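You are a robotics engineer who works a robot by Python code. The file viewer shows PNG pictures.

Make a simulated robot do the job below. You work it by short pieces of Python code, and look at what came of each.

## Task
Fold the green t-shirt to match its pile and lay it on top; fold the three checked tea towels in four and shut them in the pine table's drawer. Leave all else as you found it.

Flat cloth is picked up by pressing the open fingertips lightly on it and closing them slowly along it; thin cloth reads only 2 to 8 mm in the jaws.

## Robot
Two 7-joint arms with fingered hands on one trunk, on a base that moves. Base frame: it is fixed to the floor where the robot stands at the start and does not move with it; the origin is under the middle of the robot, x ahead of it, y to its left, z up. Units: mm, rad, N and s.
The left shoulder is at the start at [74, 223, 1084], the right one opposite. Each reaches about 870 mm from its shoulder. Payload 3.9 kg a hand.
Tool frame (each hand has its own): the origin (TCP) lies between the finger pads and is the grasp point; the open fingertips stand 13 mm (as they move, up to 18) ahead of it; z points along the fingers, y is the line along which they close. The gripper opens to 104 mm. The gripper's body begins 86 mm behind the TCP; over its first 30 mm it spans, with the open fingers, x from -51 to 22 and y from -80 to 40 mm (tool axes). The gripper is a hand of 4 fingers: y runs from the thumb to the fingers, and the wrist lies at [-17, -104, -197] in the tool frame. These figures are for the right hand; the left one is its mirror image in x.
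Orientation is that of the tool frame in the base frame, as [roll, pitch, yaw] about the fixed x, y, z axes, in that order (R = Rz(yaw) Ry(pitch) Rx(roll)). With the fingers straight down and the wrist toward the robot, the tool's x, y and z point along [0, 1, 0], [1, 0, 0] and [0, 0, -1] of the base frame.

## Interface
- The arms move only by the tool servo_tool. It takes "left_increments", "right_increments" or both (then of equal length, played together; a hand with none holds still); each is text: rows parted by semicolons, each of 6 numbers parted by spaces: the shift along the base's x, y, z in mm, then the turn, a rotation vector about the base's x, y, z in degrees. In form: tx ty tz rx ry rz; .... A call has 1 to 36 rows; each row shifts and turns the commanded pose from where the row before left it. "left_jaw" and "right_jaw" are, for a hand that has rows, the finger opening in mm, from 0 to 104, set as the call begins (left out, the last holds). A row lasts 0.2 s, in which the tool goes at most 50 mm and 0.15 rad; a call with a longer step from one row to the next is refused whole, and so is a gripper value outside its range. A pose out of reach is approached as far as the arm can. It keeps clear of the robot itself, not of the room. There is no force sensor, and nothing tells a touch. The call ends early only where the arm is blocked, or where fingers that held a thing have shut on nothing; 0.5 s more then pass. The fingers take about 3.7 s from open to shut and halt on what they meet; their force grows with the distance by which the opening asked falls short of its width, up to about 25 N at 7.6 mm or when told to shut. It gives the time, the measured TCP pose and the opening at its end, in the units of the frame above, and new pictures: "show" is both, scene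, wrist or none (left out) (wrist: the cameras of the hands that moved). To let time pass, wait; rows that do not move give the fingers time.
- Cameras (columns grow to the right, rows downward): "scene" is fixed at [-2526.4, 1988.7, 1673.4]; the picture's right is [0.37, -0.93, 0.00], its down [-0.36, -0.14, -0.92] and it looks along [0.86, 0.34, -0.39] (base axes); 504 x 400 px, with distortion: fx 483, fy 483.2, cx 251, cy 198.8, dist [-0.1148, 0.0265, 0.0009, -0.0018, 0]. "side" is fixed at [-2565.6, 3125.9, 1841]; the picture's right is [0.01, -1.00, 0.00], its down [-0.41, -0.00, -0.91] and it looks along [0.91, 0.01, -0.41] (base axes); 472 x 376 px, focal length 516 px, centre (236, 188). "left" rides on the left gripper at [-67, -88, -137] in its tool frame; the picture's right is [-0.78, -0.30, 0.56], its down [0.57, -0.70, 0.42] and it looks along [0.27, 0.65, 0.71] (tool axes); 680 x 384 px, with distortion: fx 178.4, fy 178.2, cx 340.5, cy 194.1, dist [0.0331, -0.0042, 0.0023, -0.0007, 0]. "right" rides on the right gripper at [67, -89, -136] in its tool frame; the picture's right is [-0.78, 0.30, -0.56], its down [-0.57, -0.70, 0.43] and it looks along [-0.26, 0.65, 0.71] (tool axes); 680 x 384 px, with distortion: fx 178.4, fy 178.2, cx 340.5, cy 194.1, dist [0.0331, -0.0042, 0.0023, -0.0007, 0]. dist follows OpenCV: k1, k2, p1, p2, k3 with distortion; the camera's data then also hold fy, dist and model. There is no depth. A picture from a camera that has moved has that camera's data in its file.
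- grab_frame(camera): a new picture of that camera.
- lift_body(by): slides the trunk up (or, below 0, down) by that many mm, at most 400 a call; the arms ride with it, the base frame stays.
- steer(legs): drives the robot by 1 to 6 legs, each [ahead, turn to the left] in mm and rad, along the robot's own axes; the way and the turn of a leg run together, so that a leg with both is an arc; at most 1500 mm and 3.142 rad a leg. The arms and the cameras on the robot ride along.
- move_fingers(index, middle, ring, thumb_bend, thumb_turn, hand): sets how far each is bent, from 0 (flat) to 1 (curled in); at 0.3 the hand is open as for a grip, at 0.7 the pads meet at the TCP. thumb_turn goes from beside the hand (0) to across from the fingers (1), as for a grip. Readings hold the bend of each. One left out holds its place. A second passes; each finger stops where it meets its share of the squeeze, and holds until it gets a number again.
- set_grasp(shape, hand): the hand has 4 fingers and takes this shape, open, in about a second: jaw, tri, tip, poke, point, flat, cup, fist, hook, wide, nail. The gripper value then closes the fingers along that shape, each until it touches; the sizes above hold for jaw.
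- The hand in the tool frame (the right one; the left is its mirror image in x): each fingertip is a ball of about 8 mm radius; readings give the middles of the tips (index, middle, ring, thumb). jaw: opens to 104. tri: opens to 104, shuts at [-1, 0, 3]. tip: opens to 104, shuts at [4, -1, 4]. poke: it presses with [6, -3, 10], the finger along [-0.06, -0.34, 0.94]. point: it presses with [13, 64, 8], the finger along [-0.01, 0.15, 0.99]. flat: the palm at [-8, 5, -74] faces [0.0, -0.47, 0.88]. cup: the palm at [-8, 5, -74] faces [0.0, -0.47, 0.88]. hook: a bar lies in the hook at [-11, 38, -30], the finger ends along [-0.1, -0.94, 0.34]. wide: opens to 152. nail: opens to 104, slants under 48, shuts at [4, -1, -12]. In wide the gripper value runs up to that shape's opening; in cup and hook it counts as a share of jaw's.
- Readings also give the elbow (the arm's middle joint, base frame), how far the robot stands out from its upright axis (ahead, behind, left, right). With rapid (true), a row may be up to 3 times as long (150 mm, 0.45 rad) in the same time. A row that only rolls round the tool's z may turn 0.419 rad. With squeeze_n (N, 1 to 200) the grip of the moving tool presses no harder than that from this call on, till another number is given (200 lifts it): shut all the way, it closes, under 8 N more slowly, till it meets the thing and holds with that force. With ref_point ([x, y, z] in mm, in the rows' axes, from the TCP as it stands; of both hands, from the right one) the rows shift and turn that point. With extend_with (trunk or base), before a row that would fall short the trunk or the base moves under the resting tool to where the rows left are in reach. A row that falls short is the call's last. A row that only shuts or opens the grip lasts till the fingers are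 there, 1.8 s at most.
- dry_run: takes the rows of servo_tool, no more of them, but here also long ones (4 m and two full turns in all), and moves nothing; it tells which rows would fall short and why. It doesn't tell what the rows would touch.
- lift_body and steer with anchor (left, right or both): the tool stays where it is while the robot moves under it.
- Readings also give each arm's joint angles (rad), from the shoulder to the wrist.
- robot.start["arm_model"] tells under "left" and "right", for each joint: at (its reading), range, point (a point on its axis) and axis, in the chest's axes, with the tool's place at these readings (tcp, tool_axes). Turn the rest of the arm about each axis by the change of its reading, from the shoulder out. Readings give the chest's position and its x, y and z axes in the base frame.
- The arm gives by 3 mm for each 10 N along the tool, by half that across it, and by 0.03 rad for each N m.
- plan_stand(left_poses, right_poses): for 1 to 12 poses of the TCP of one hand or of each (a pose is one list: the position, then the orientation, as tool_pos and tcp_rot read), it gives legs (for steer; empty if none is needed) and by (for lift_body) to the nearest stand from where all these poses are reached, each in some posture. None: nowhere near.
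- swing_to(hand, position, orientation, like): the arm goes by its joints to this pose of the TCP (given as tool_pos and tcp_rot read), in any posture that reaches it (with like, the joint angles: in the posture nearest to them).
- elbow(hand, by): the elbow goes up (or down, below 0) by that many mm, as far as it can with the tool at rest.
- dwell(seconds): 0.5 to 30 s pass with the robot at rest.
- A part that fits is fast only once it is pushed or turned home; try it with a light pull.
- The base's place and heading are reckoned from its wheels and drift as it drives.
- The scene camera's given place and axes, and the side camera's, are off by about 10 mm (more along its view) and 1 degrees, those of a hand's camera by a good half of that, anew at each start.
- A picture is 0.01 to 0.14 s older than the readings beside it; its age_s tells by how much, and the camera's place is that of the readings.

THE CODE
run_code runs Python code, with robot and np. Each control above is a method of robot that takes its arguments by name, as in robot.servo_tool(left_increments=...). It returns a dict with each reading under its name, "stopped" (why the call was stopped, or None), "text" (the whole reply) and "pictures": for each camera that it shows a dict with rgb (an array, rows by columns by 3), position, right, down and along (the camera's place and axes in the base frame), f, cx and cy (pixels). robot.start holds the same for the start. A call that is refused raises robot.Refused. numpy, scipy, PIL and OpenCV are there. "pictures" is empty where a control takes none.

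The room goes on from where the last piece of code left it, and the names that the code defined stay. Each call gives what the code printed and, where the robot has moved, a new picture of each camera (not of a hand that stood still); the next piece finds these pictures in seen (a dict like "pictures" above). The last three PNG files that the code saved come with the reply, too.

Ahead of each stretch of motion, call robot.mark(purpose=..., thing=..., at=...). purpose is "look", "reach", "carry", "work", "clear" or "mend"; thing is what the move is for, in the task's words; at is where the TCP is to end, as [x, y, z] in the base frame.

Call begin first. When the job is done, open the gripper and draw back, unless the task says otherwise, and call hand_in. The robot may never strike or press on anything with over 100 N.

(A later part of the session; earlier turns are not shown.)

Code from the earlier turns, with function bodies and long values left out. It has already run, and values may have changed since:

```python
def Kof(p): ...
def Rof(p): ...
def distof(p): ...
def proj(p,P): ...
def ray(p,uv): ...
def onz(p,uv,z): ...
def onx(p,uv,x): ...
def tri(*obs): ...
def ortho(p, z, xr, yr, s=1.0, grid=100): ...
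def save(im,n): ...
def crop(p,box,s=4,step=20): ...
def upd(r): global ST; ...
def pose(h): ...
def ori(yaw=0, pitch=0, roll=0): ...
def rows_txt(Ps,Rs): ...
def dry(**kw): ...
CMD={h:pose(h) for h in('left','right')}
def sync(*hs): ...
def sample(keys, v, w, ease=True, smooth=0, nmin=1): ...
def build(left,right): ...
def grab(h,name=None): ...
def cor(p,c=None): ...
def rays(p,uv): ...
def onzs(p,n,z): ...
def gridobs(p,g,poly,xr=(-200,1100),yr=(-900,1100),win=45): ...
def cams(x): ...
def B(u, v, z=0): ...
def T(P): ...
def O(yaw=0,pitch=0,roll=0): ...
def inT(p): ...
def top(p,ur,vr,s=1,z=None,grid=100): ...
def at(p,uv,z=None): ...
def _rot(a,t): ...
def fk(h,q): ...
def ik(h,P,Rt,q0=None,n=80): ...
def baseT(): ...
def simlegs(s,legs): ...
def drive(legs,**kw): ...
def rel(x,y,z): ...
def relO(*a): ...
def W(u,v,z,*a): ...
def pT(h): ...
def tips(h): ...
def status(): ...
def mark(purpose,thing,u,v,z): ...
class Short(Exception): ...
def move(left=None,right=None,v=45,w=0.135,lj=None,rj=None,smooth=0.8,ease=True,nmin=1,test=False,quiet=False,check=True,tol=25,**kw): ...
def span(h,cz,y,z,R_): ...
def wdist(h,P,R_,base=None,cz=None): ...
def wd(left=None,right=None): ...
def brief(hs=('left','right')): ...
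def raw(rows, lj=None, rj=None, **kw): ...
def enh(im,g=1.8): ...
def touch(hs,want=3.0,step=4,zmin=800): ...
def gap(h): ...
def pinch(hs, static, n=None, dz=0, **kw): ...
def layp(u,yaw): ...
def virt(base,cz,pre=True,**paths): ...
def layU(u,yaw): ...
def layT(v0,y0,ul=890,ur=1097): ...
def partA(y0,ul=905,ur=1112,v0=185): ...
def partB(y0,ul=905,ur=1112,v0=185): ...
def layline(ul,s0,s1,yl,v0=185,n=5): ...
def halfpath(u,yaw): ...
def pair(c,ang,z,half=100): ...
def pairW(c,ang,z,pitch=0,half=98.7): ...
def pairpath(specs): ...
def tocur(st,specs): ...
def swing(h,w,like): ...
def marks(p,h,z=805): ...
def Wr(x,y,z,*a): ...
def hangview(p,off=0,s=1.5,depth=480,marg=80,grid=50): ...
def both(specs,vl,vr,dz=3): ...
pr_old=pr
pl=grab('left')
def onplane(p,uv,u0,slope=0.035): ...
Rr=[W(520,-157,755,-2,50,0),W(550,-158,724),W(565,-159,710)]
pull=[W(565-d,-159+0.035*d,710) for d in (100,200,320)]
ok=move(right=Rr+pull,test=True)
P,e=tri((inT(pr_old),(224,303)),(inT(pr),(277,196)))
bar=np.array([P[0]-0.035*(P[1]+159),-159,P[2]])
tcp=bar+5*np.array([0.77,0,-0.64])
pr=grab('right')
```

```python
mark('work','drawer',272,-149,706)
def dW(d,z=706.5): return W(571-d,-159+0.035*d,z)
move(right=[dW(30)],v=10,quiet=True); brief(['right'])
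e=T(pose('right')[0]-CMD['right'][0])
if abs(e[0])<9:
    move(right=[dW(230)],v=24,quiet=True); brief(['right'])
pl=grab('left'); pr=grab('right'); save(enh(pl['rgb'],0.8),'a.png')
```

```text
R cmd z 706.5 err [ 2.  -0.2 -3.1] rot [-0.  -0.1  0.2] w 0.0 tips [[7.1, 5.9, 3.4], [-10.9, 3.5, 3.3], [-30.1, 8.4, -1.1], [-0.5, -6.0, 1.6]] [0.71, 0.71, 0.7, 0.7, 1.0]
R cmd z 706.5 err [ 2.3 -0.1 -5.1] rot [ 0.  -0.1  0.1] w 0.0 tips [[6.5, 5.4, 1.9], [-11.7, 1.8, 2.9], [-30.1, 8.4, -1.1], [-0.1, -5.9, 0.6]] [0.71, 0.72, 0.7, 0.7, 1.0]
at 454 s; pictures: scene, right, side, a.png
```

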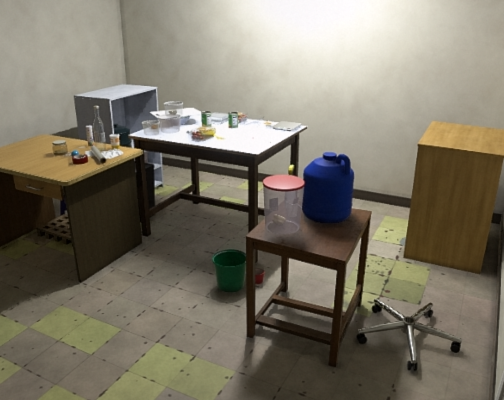

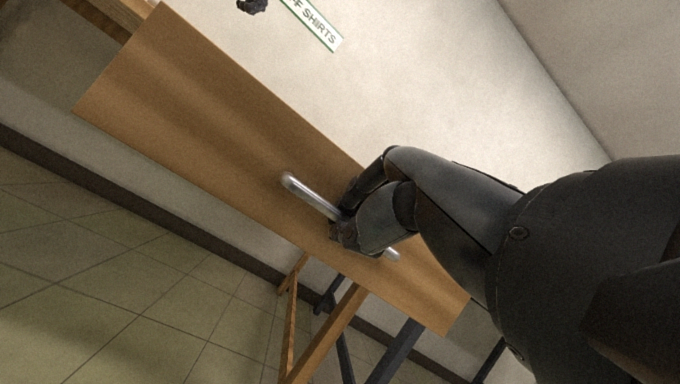

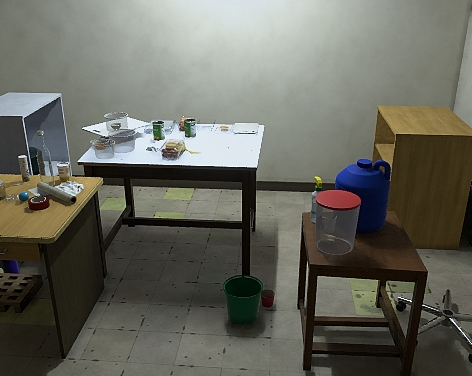

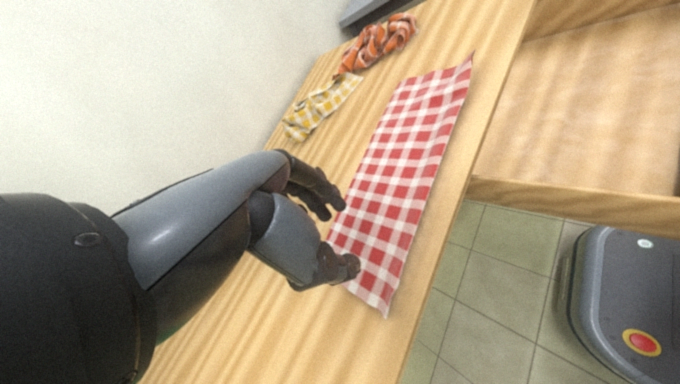

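```python
D=230
for d in (250,270,290):
    move(right=[dW(d,703)],v=12,quiet=True); brief(['right'])
    e=T(pose('right')[0]-CMD['right'][0]); D=571-pT('right')[0]
    if e[0]>6: break
print(D,pT('right'))
```

```text
R cmd z 703.0 err [ 2.9  0.  -2.3] rot [ 0.1 -0.3  0.1] w 0.0 tips [[6.9, 5.0, 3.1], [-11.7, 1.8, 2.9], [-30.1, 8.4, -1.1], [-0.3, -5.3, 0.9]] [0.71, 0.72, 0.7, 0.7, 1.0]
R cmd z 703.0 err [ 2.6  0.3 -2.6] rot [ 0.  -0.3  0.1] w 0.0 tips [[6.9, 5.0, 3.1], [-11.7, 1.8, 2.9], [-30.1, 8.4, -1.1], [-0.3, -5.3, 0.9]] [0.71, 0.72, 0.7, 0.7, 1.0]
R cmd z 703.0 err [ 2.9  0.4 -3.1] rot [ 0.  -0.2  0.1] w 0.0 tips [[6.9, 5.0, 3.1], [-11.7, 1.8, 2.9], [-30.1, 8.4, -1.1], [0.3, -6.6, 0.6]] [0.71, 0.72, 0.7, 0.7, 1.0]
287.11831506103823 [ 283.9 -148.4  699.9]
at 457 s; pictures: scene, right, side
```

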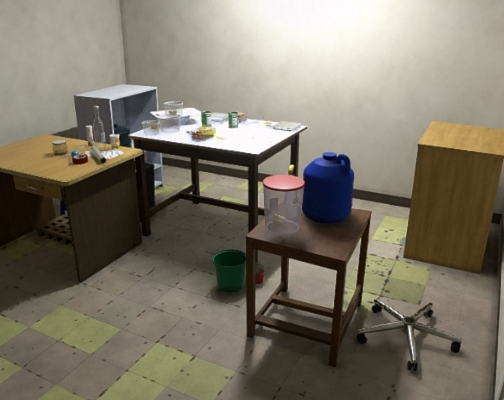

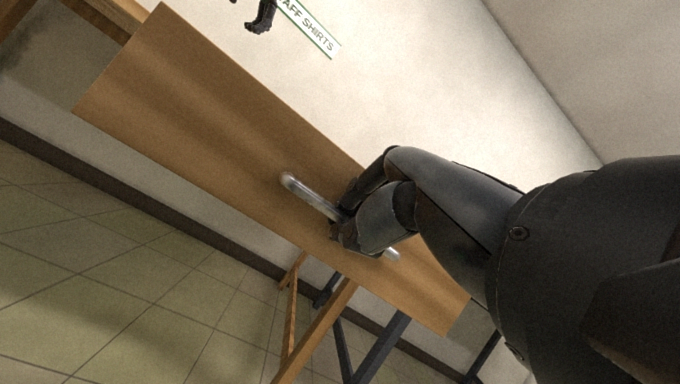

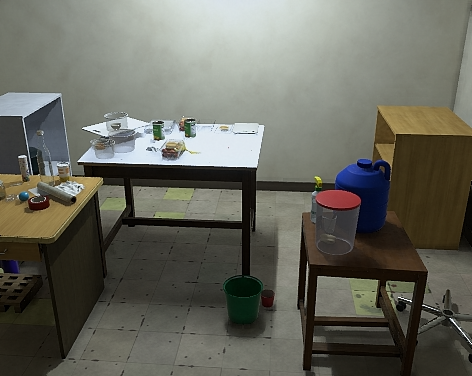

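```python
mark('clear','drawer',260,-150,860)
sync('right')
raw({'right':[(0,0,0)]*5},rj=28)
Rr=[W(262,-148,720),W(250,-150,790),W(290,-160,870,0,35,0)]
if move(right=Rr,test=True): move(right=Rr,v=[15,35,40])
Rr=[W(520,-140,930,20,5,0),W(700,-30,930,65,0,0),W(775,70,880,90,0,0),W(775,70,815)]
L=[W(660,180,945,-60,0,0),W(662,120,925,-80,0,0),W(668,70,876,-90,0,0),W(668,70,811)]
move(left=L,right=Rr,test=True)
```

```text
6 rows: every row is in reach
L T [659.6 229.8 949.7] err [-0.1 -0.  -0.8] rerr 0.1 w 44.1 elb [ 331.  541. 1205.] q [0.77, 1.49, -0.98, 2.29, 1.16, -0.76, 0.42]
   tips [[-9.2, 29.8, 4.2], [10.7, 29.4, 3.9], [32.2, 30.3, 0.1], [0.8, -31.5, 2.9]]
R T [ 287.2 -160.1  873. ] err [-2.8 -0.1  3. ] rerr 0.2 w 27.0 elb [ 107. -448. 1183.] q [-0.84, 1.46, -1.16, 2.33, -1.82, -1.41, 2.31]
   tips [[8.7, 21.9, 3.5], [-10.5, 21.7, 3.8], [-31.2, 21.9, 1.0], [0.1, -22.7, 3.5]]
t 461.3 baseT [145.3  44.1] 0.3 chest z 1201.0
18 rows: right hand would fall short: row 3, 4, 5, 6, 7, 8, 9, 10 (row 3: joint 1, 4 at its end (1 is at the shoulder); short by 40.0 mm and 0.105 rad; another posture of the arm reaches the last pose; with extend_with the robot looks for a place from which the rows are in reach)
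at 461 s; pictures: scene, right, side
```

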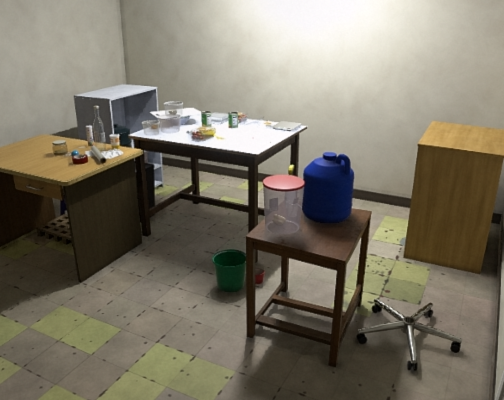

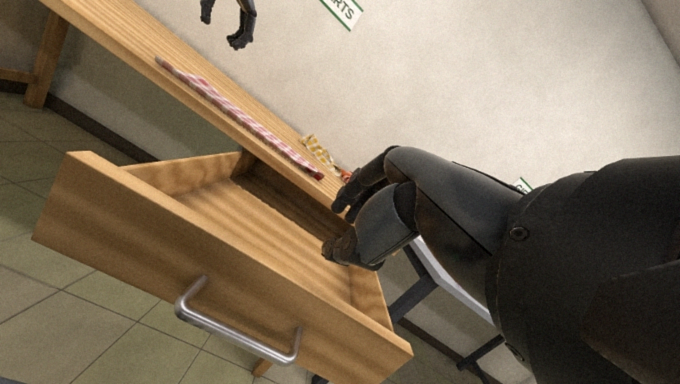

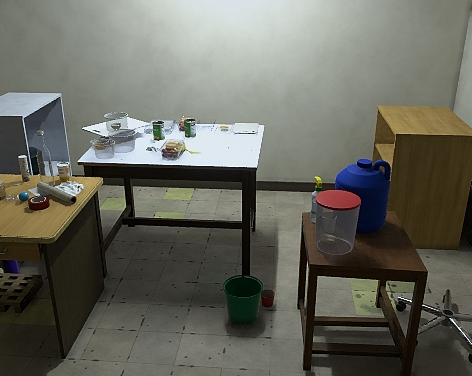

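```python
pr_dr=grab('right')
L=[W(660,215,948,-48,0,0),W(660,180,945,-60,0,0),W(662,120,925,-80,0,0),W(668,70,876,-90,0,0),W(668,70,811)]
for a,b,c in [((430,-165,880,0,35,0),(600,-140,920,20,15,0),(720,-30,920,65,0,0)),((450,-165,880,0,40,0),(640,-140,920,0,30,0),(740,-30,920,50,5,0)),((430,-165,870,10,30,0),(580,-140,900,45,15,0),(720,-30,920,75,0,0))]:
    Rr=[W(*a),W(*b),W(*c),W(775,70,880,90,0,0),W(775,70,815)]
    print(a,b,c); move(left=L,right=Rr,test=True)
```

```text
(430, -165, 880, 0, 35, 0) (600, -140, 920, 20, 15, 0) (720, -30, 920, 65, 0, 0)
20 rows: right hand would fall short: row 6, 7, 8 (row 6: joint 4 at its end (1 is at the shoulder); short by 26.0 mm and 0.07 rad; another posture of the arm reaches the last pose; with extend_with the robot looks for a place from which the rows are in reach)
(450, -165, 880, 0, 40, 0) (640, -140, 920, 0, 30, 0) (740, -30, 920, 50, 5, 0)
24 rows: every row is in reach
(430, -165, 870, 10, 30, 0) (580, -140, 900, 45, 15, 0) (720, -30, 920, 75, 0, 0)
18 rows: every row is in reach
at 461 s; pictures: scene, side
```

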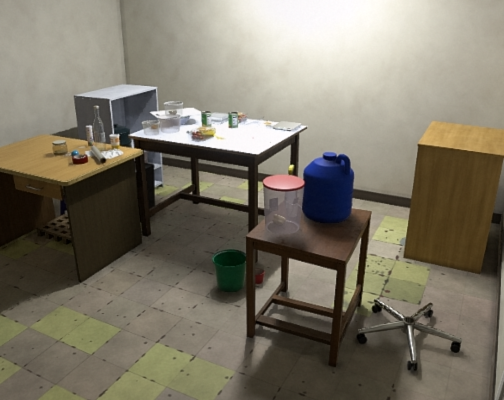

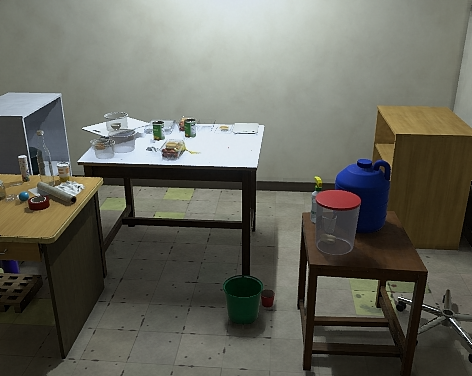

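```python
p=pr_dr
for uv in [(67,152),(413,354),(32,239),(380,384)]: print('front',uv,onplane(p,uv,319))
def onv(p,uv,v0):
    q=inT(p); o=q['position']; d=at(p,uv,700)-o; n=np.array([0.035,1,0]); t=(v0+0.035*460-o@n)/(d@n); return (o+t*d).round()
for uv in [(122,167),(243,152)]: print('left top',[at(p,uv,z).round() for z in (750,760,770)])
for uv in [(172,195),(231,176)]: print('left floor',[at(p,uv,z).round() for z in (660,670,680)])
for uv in [(391,328),(376,272)]: print('right top',[at(p,uv,z).round() for z in (750,760,770)])
for uv in [(350,298),(349,268)]: print('right floor',[at(p,uv,z).round() for z in (660,670,680)])
save(crop(dict(p,rgb=enh(p['rgb'],0.7)),(20,120,440,384),2.5),'a.png')
```

```text
front (67, 152) [321.  67. 777.]
front (413, 354) [ 306. -384.  765.]
front (32, 239) [321.  66. 671.]
front (380, 384) [ 305. -388.  688.]
left top [array([373.,  65., 750.]), array([360.,  57., 760.]), array([347.,  48., 770.])]
left top [array([658.,  47., 750.]), array([630.,  39., 760.]), array([601.,  32., 770.])]
left floor [array([487.,  60., 660.]), array([474.,  54., 670.]), array([461.,  49., 680.])]
left floor [array([680.,  46., 660.]), array([660.,  41., 670.]), array([640.,  35., 680.])]
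right top [array([ 346., -373.,  750.]), array([ 334., -358.,  760.]), array([ 323., -343.,  770.])]
right top [array([ 482., -388.,  750.]), array([ 463., -372.,  760.]), array([ 444., -356.,  770.])]
right floor [array([ 470., -378.,  660.]), array([ 458., -367.,  670.]), array([ 446., -357.,  680.])]
right floor [array([ 582., -392.,  660.]), array([ 565., -382.,  670.]), array([ 549., -371.,  680.])]
at 461 s; pictures: a.png
```

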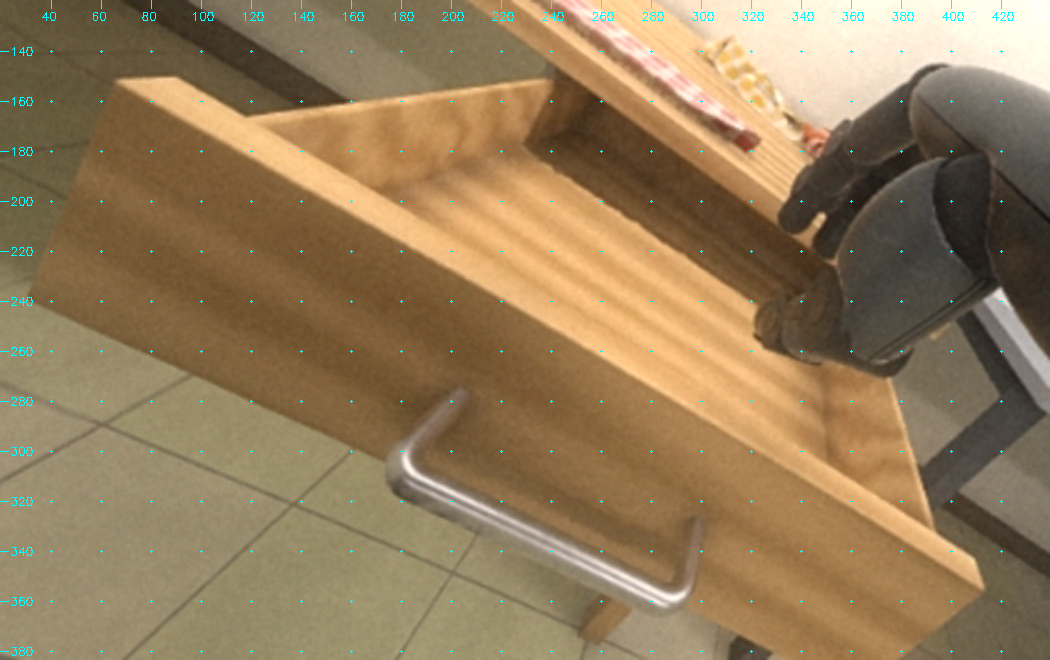

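```python
def pr2(specs,sp=110,dz=4):
    # specs: (u of near hand, v, z)
    return [W(s[0],s[1],s[2],-90,0,0) for s in specs],[W(s[0]+sp,s[1],s[2]+dz,90,0,0) for s in specs]
L0=[W(660,215,948,-48,0,0),W(660,180,945,-60,0,0),W(662,120,925,-80,0,0),W(665,70,876,-90,0,0)]
R0=[W(430,-165,870,10,30,0),W(580,-140,900,45,15,0),W(720,-30,920,75,0,0),W(775,70,880,90,0,0)]
L1,R1=pr2([(665,70,811),(665,70,900),(640,50,1040),(500,-120,1040),(415,-270,980),(412,-295,900),(412,-235,860),(412,-70,690)])
move(left=L0+L1,right=R0+R1,test=True)
```

```text
41 rows: every row is in reach
at 461 s; pictures: scene, side
```

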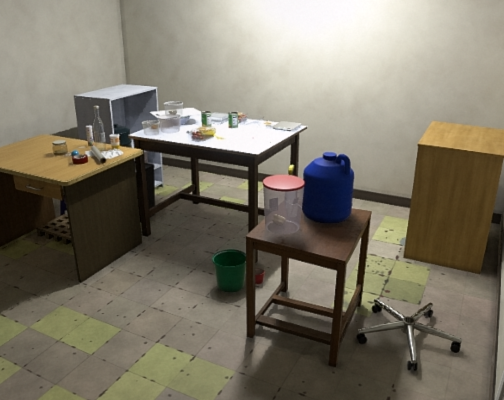

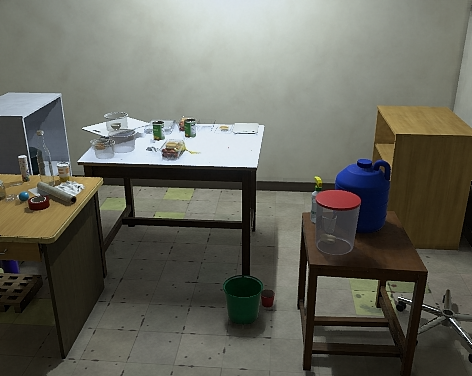

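```python
mark('reach','red checked tea towel',775,70,815)
L0[-1]=W(665,70,850,-90,0,0); R0[-1]=W(775,70,854,90,0,0)
move(left=L0,right=R0,v=45,lj=46,rj=46)
pl=grab('left'); pr=grab('right')
save(top(pl,(600,860),(-200,340),2,z=808,grid=50),'a.png'); save(top(pr,(600,860),(-200,340),2,z=808,grid=50),'b.png'); print(tips('left'),tips('right'))
```

```text
L T [664.5  69.8 849.7] err [-0.5 -0.2 -0.3] rerr 0.3 w 45.8 elb [ 451.  433. 1112.] q [0.96, 0.85, -1.15, 1.8, 1.57, -0.91, -0.61]
   tips [[-10.5, 31.6, 4.3], [10.8, 31.2, 4.4], [31.8, 30.9, -0.3], [-0.4, -32.6, 2.5]]
R T [772.2  69.5 857.3] err [-2.8 -0.5  3.3] rerr 0.4 w 44.7 elb [ 504. -218. 1106.] q [1.12, 0.44, -1.13, 0.76, -1.23, 1.08, 1.84]
   tips [[10.8, 31.6, 4.3], [-10.6, 30.0, 3.9], [-31.5, 30.3, 1.2], [-0.9, -32.1, 3.3]]
t 465.3 baseT [145.3  44.1] 0.3 chest z 1200.6
[[654.1  38.2 845.3]
 [675.4  38.6 845.2]
 [696.4  39.  849.8]
 [664.  102.4 847.3]] [[761.3 101.1 853.2]
 [782.7  99.6 853.6]
 [803.6  99.9 856.3]
 [773.2  37.4 853.8]]
at 465 s; pictures: scene, right, left, side, a.png, b.png
```

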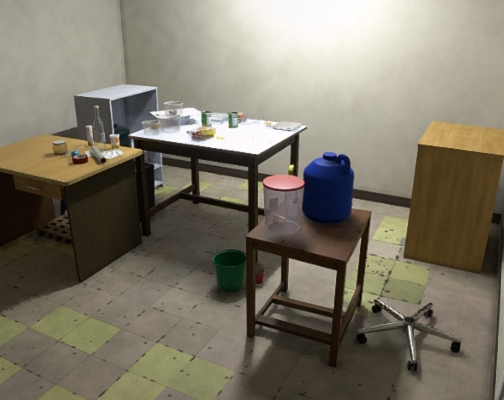

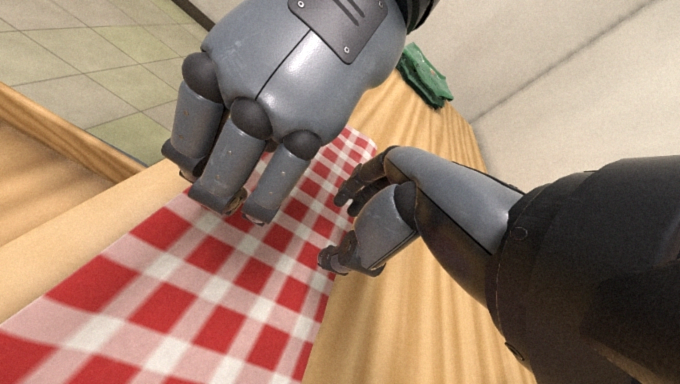

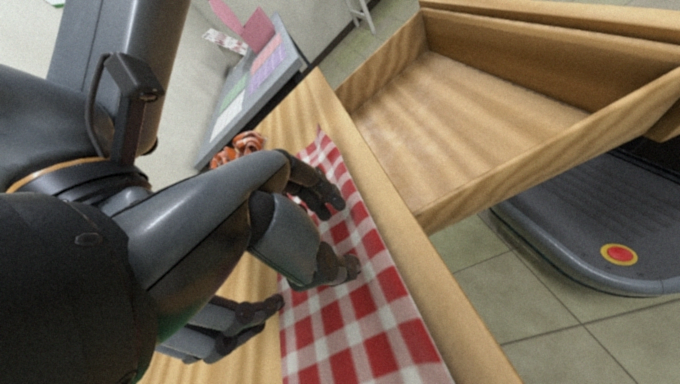

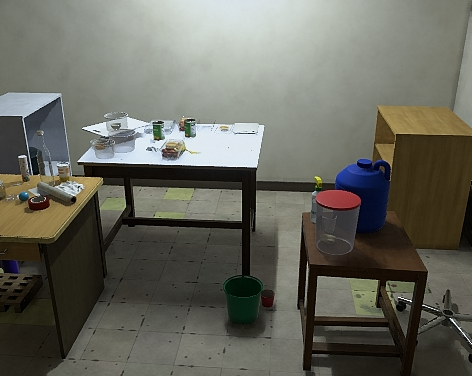

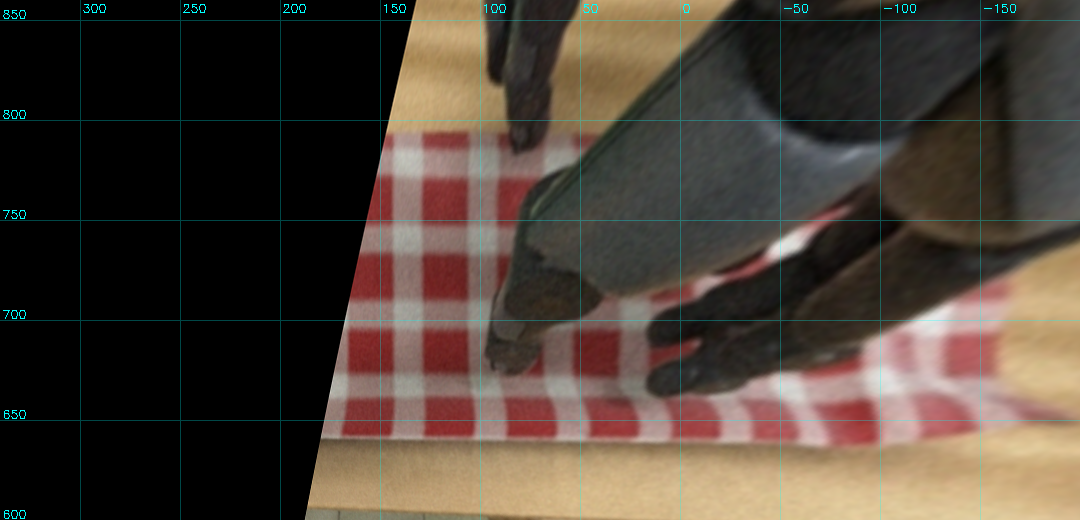

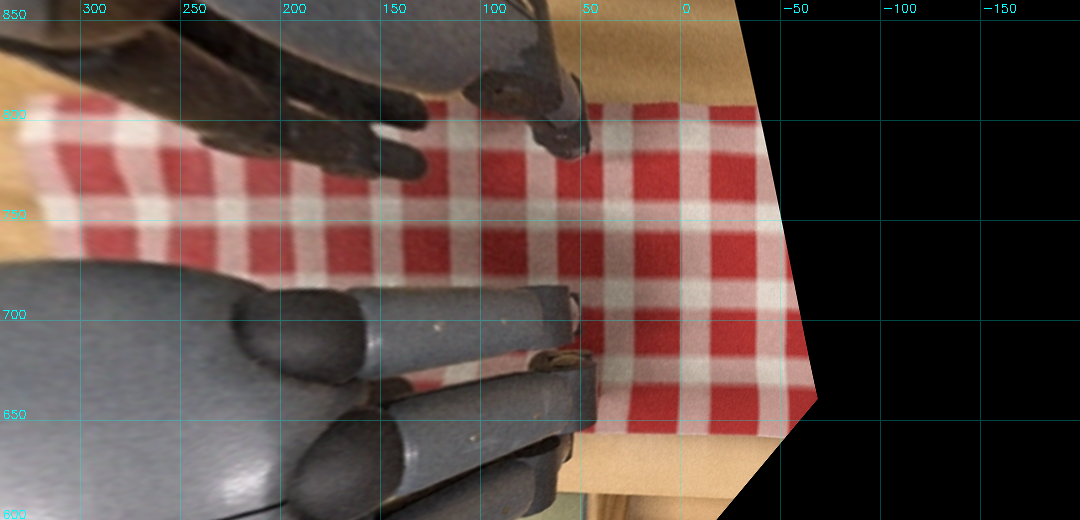

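```python
sync()
move(left=[W(664,69,815)],right=[W(778,75,822)],v=14,quiet=True)
touch(['left','right'],want=4.5)
pinch(['left','right'],static=None)
pl=grab('left'); pr=grab('right')
print(pT('left'),pT('right'))
save(crop(dict(pl,rgb=enh(pl['rgb'],0.8)),(250,130,450,330),4),'a.png'); save(crop(dict(pr,rgb=enh(pr['rgb'],0.8)),(160,130,410,330),4),'b.png')
```

```text
L cmd z 809.2 err [ 0.3 -0.5  4.7] rot [-0.7 -0.4 -0. ] w 45.5 tips [[-8.4, 29.1, 4.1], [11.4, 29.8, 3.5], [31.8, 30.9, -0.3], [-0.4, -32.6, 2.5]] [0.53, 0.53, 0.52, 0.52, 1.0]
R cmd z 818.0 err [-0.3  0.7  3.4] rot [ 0.1 -0.4 -0.2] w 46.7 tips [[10.8, 31.6, 4.3], [-10.6, 29.5, 3.1], [-31.5, 30.3, 1.2], [0.3, -32.8, 1.5]] [0.52, 0.53, 0.53, 0.5, 1.0]
L cmd z 809.2 err [ 0.7 -1.1  5.7] rot [-0.3 -0.5 -0. ] w 0.0 tips [[-7.2, 3.0, 3.5], [10.8, 3.3, 4.9], [30.5, 3.0, 1.4], [-0.2, -13.2, 4.2]] [0.7, 0.71, 0.71, 0.7, 1.0]
R cmd z 818.0 err [-1.3  0.5  4.1] rot [-0.  -0.3 -0.1] w 0.0 tips [[6.9, 2.3, 3.6], [-11.3, 3.3, 4.1], [-29.2, 0.5, -0.3], [1.3, -13.4, 3.0]] [0.7, 0.71, 0.72, 0.66, 1.0]
gap {'left': (16.2, 16.5), 'right': (15.7, 16.7)}
[664.7  67.9 814.9] [776.7  75.5 822.1]
at 473 s; pictures: scene, right, left, side, a.png, b.png
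```

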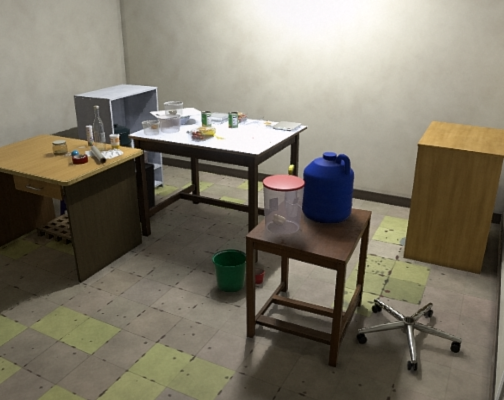

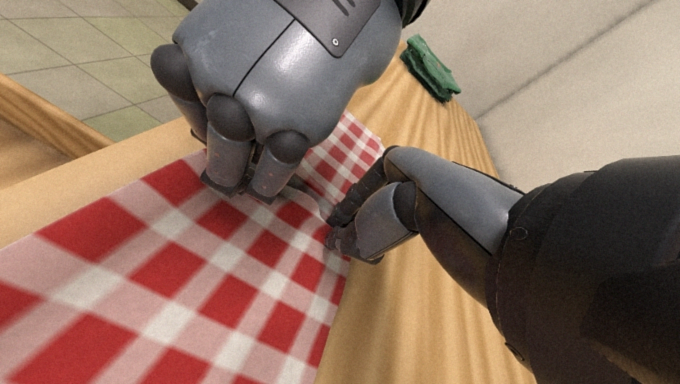

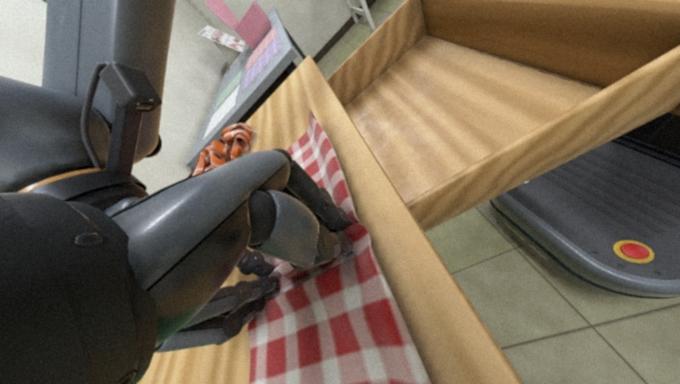

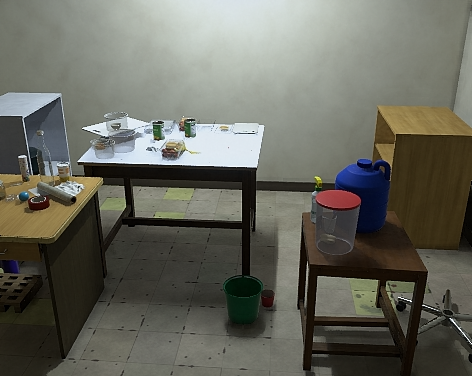

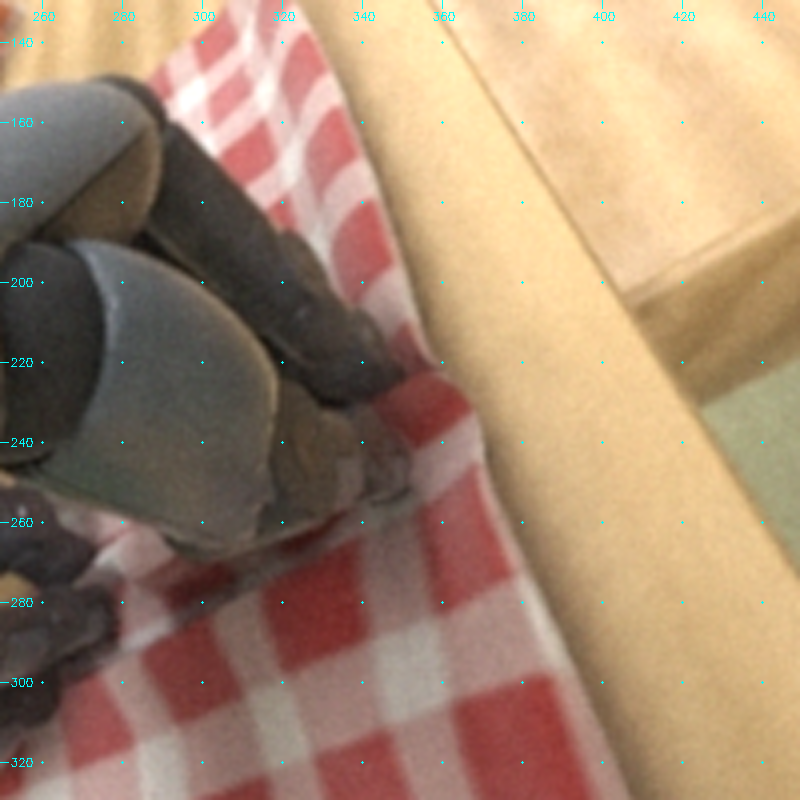

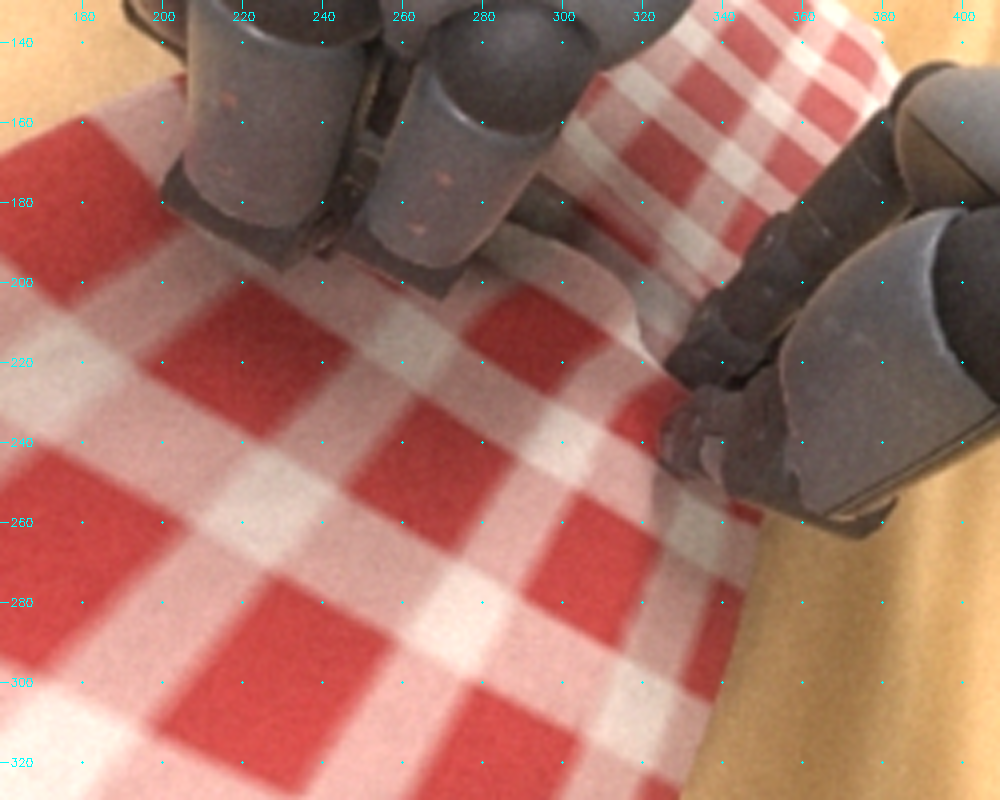

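```python
def pr2(specs,off=(112,7,7)):
    return [W(s[0],s[1],s[2],-90,0,0) for s in specs],[W(s[0]+off[0],s[1]+off[1],s[2]+off[2],90,0,0) for s in specs]
mark('work','red checked tea towel',655,66,1050)
L1,R1=pr2([(665,68,850),(663,68,950),(655,64,1050)])
move(left=L1,right=R1,v=[14,26,26])
print(gap('left'),gap('right'))
pl=grab('left'); pr=grab('right')
save(crop(dict(pl,rgb=enh(pl['rgb'],0.8)),(230,150,480,384),4),'a.png'); save(crop(dict(pr,rgb=enh(pr['rgb'],0.8)),(130,130,410,384),4),'b.png')
```

```text
L T [ 655.7   64.5 1050.1] err [0.7 0.5 0.1] rerr 0.1 w 0.0 elb [ 462.  446. 1194.] q [1.2, 0.99, -0.92, 1.96, 1.82, -1.17, -0.42]
   tips [[-7.2, 3.0, 3.5], [10.8, 3.3, 4.9], [30.5, 3.0, 1.4], [-0.2, -13.2, 4.2]]
R T [ 766.1   70.4 1057.2] err [-0.9 -0.6  0.2] rerr 0.3 w 0.0 elb [ 519. -245. 1198.] q [1.38, 0.62, -1.07, 0.98, -1.18, 1.29, 2.12]
   tips [[6.9, 2.3, 3.6], [-11.3, 3.3, 4.1], [-28.1, 1.1, 0.0], [0.2, -14.7, 2.5]]
t 475.5 baseT [145.3  44.1] 0.3 chest z 1199.7
(16.2, 16.5) (17.0, 18.0)
at 476 s; pictures: scene, right, left, side, a.png, b.png
```

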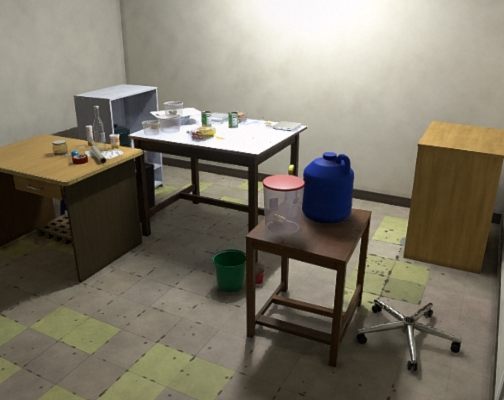

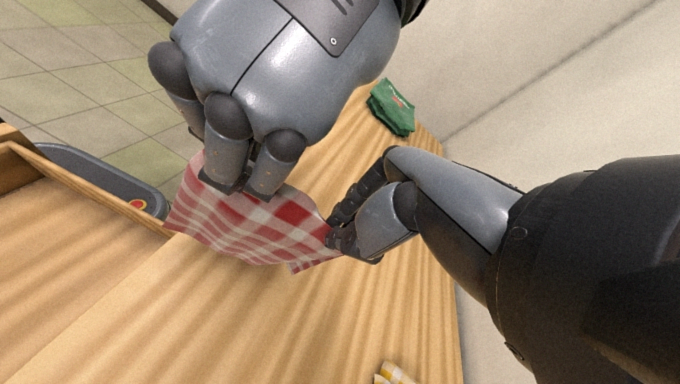

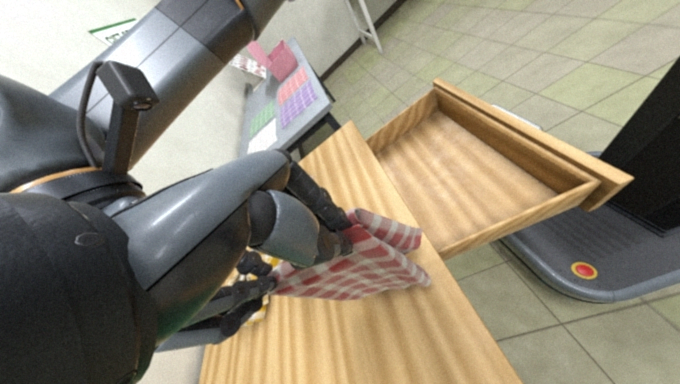

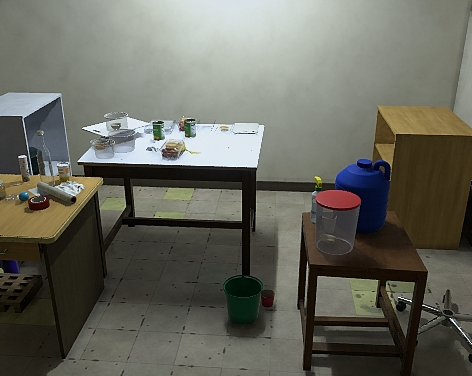

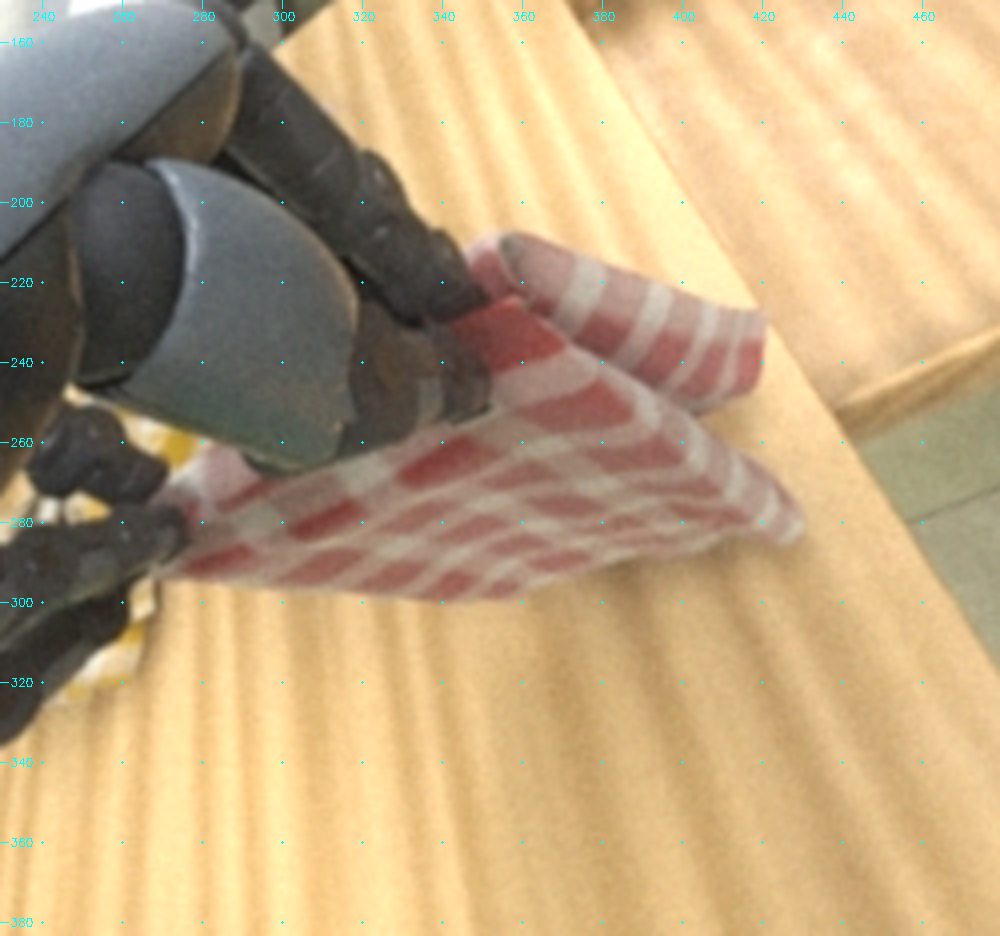

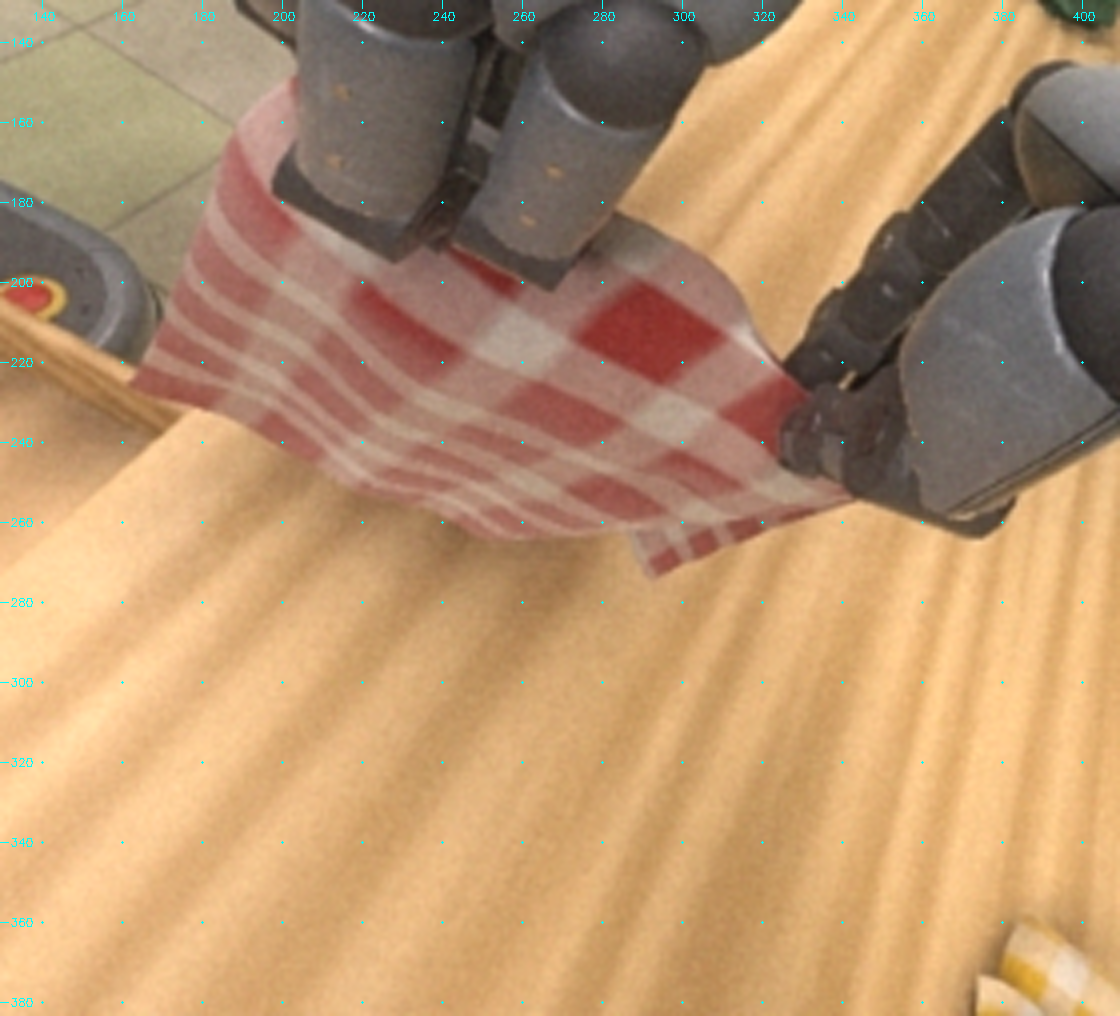

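```python
q1=inT(pl); q0=dict(q1,position=q1['position']+np.array([664.7,67.9,814.9])-pT('left'))
print('floor front-right',tri((q0,(425,36)),(q1,(438,109))))
print('floor front-left?',tri((q0,(598,86)),(q1,(559,194))))
print('top front-left',[at(pl,(596,181),z).round() for z in (750,760,770)])
save(top(pl,(280,660),(-450,120),1.8,z=668,grid=50),'a.png'); save(top(pl,(280,660),(-450,120),1.8,z=760,grid=50),'b.png')
```

```text
floor front-right (array([ 320.1, -377.1,  663.8]), array([1.2, 1.2]))
floor front-left? (array([369.1,  31.8, 708.1]), array([12.3, 12.3]))
top front-left [array([336.,  57., 750.]), array([342.,  59., 760.]), array([348.,  61., 770.])]
at 476 s; pictures: a.png, b.png
```

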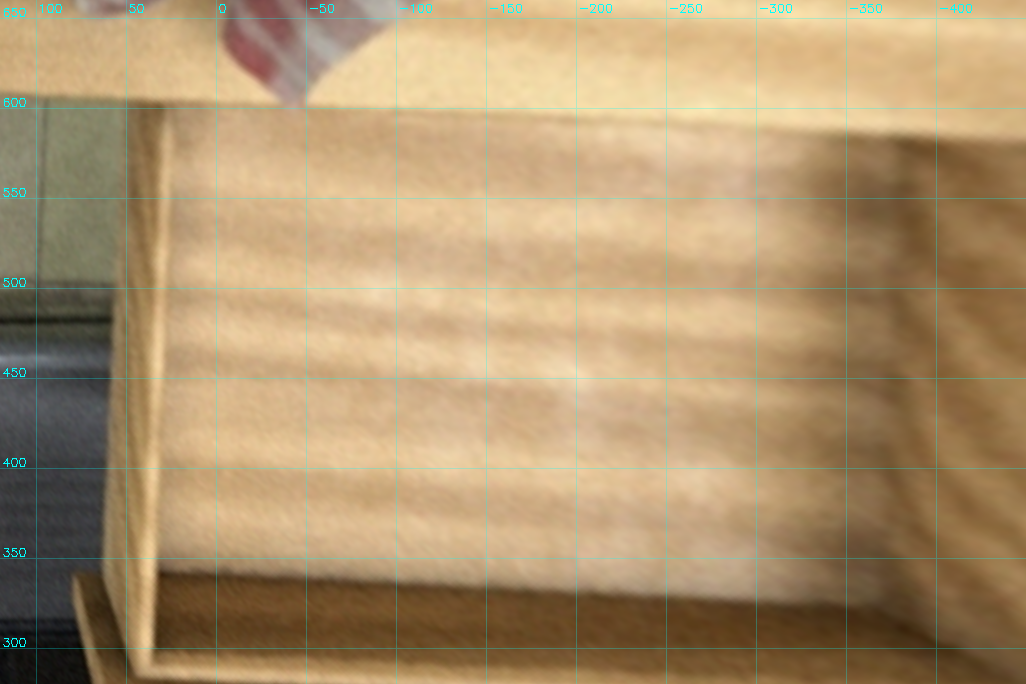

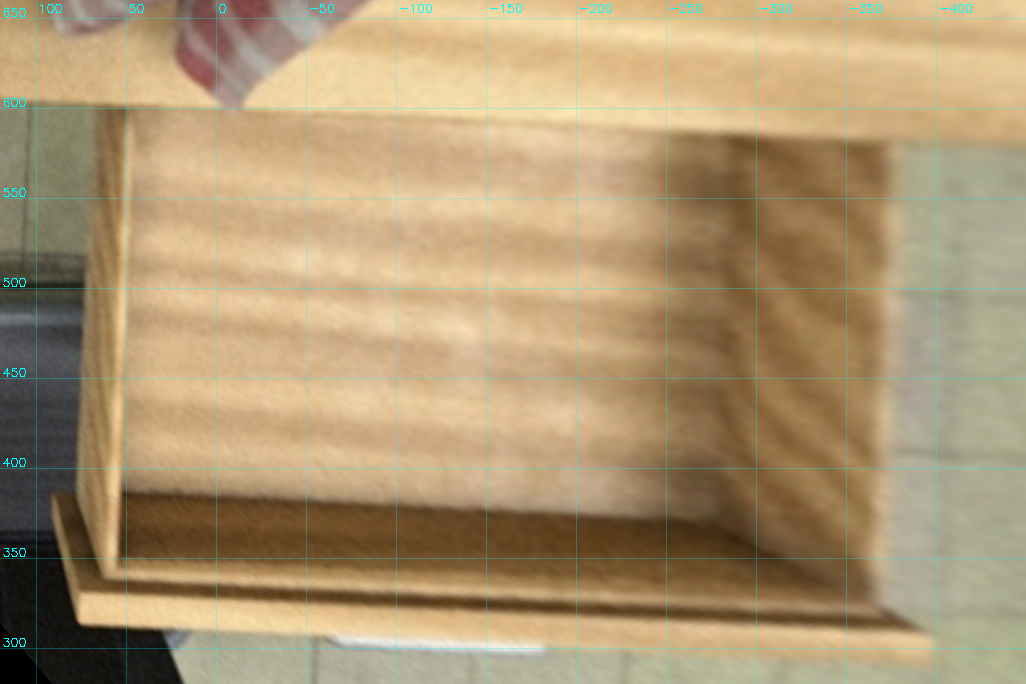

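```python
mark('carry','red checked tea towel',416,-65,690)
L1,R1=pr2([(520,-110,1048),(418,-280,1000),(408,-308,905),(408,-298,878),(410,-245,860),(412,-185,815),(416,-85,718),(416,-68,700)])
if move(left=L1,right=R1,test=True): move(left=L1,right=R1,v=[40,40,28,16,18,20,22,12])
brief(['left','right'])
pl=grab('left'); pr=grab('right')
save(top(pl,(320,620),(-400,60),2.2,z=675,grid=50),'a.png'); save(top(pr,(320,620),(-400,60),2.2,z=675,grid=50),'b.png')
```

```text
21 rows: every row is in reach
L T [416.  -67.6 699.6] err [-0.   0.4 -0.4] rerr 0.3 w 0.0 elb [ 471.  343. 1061.] q [1.01, 0.49, -1.98, 1.88, 0.26, -0.48, 0.74]
   tips [[-7.2, 3.0, 3.5], [10.8, 3.3, 4.9], [30.6, 1.9, 0.3], [-0.2, -13.2, 4.2]]
R T [526.9 -61.  706.5] err [-1.1  0.  -0.5] rerr 0.2 w 0.0 elb [ 355. -399. 1068.] q [0.53, 1.04, -1.24, 1.65, -1.38, 0.63, 1.85]
   tips [[6.9, 2.3, 3.6], [-11.3, 3.3, 4.1], [-28.1, 1.1, 0.0], [0.2, -14.7, 2.5]]
t 482.6 baseT [145.3  44.1] 0.3 chest z 1200.3
L cmd z 700.0 err [-0.   0.4 -0.4] rot [-0.2  0.1 -0.2] w 0.0 tips [[-7.2, 3.0, 3.5], [10.8, 3.3, 4.9], [30.6, 1.9, 0.3], [-0.2, -13.2, 4.2]] [0.69, 0.71, 0.71, 0.7, 1.0]
R cmd z 707.0 err [-1.1  0.  -0.5] rot [-0.  -0.1  0.2] w 0.0 tips [[6.9, 2.3, 3.6], [-11.3, 3.3, 4.1], [-28.1, 1.1, 0.0], [0.2, -14.7, 2.5]] [0.7, 0.71, 0.72, 0.66, 1.0]
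at 483 s; pictures: scene, right, left, side, a.png, b.png
```

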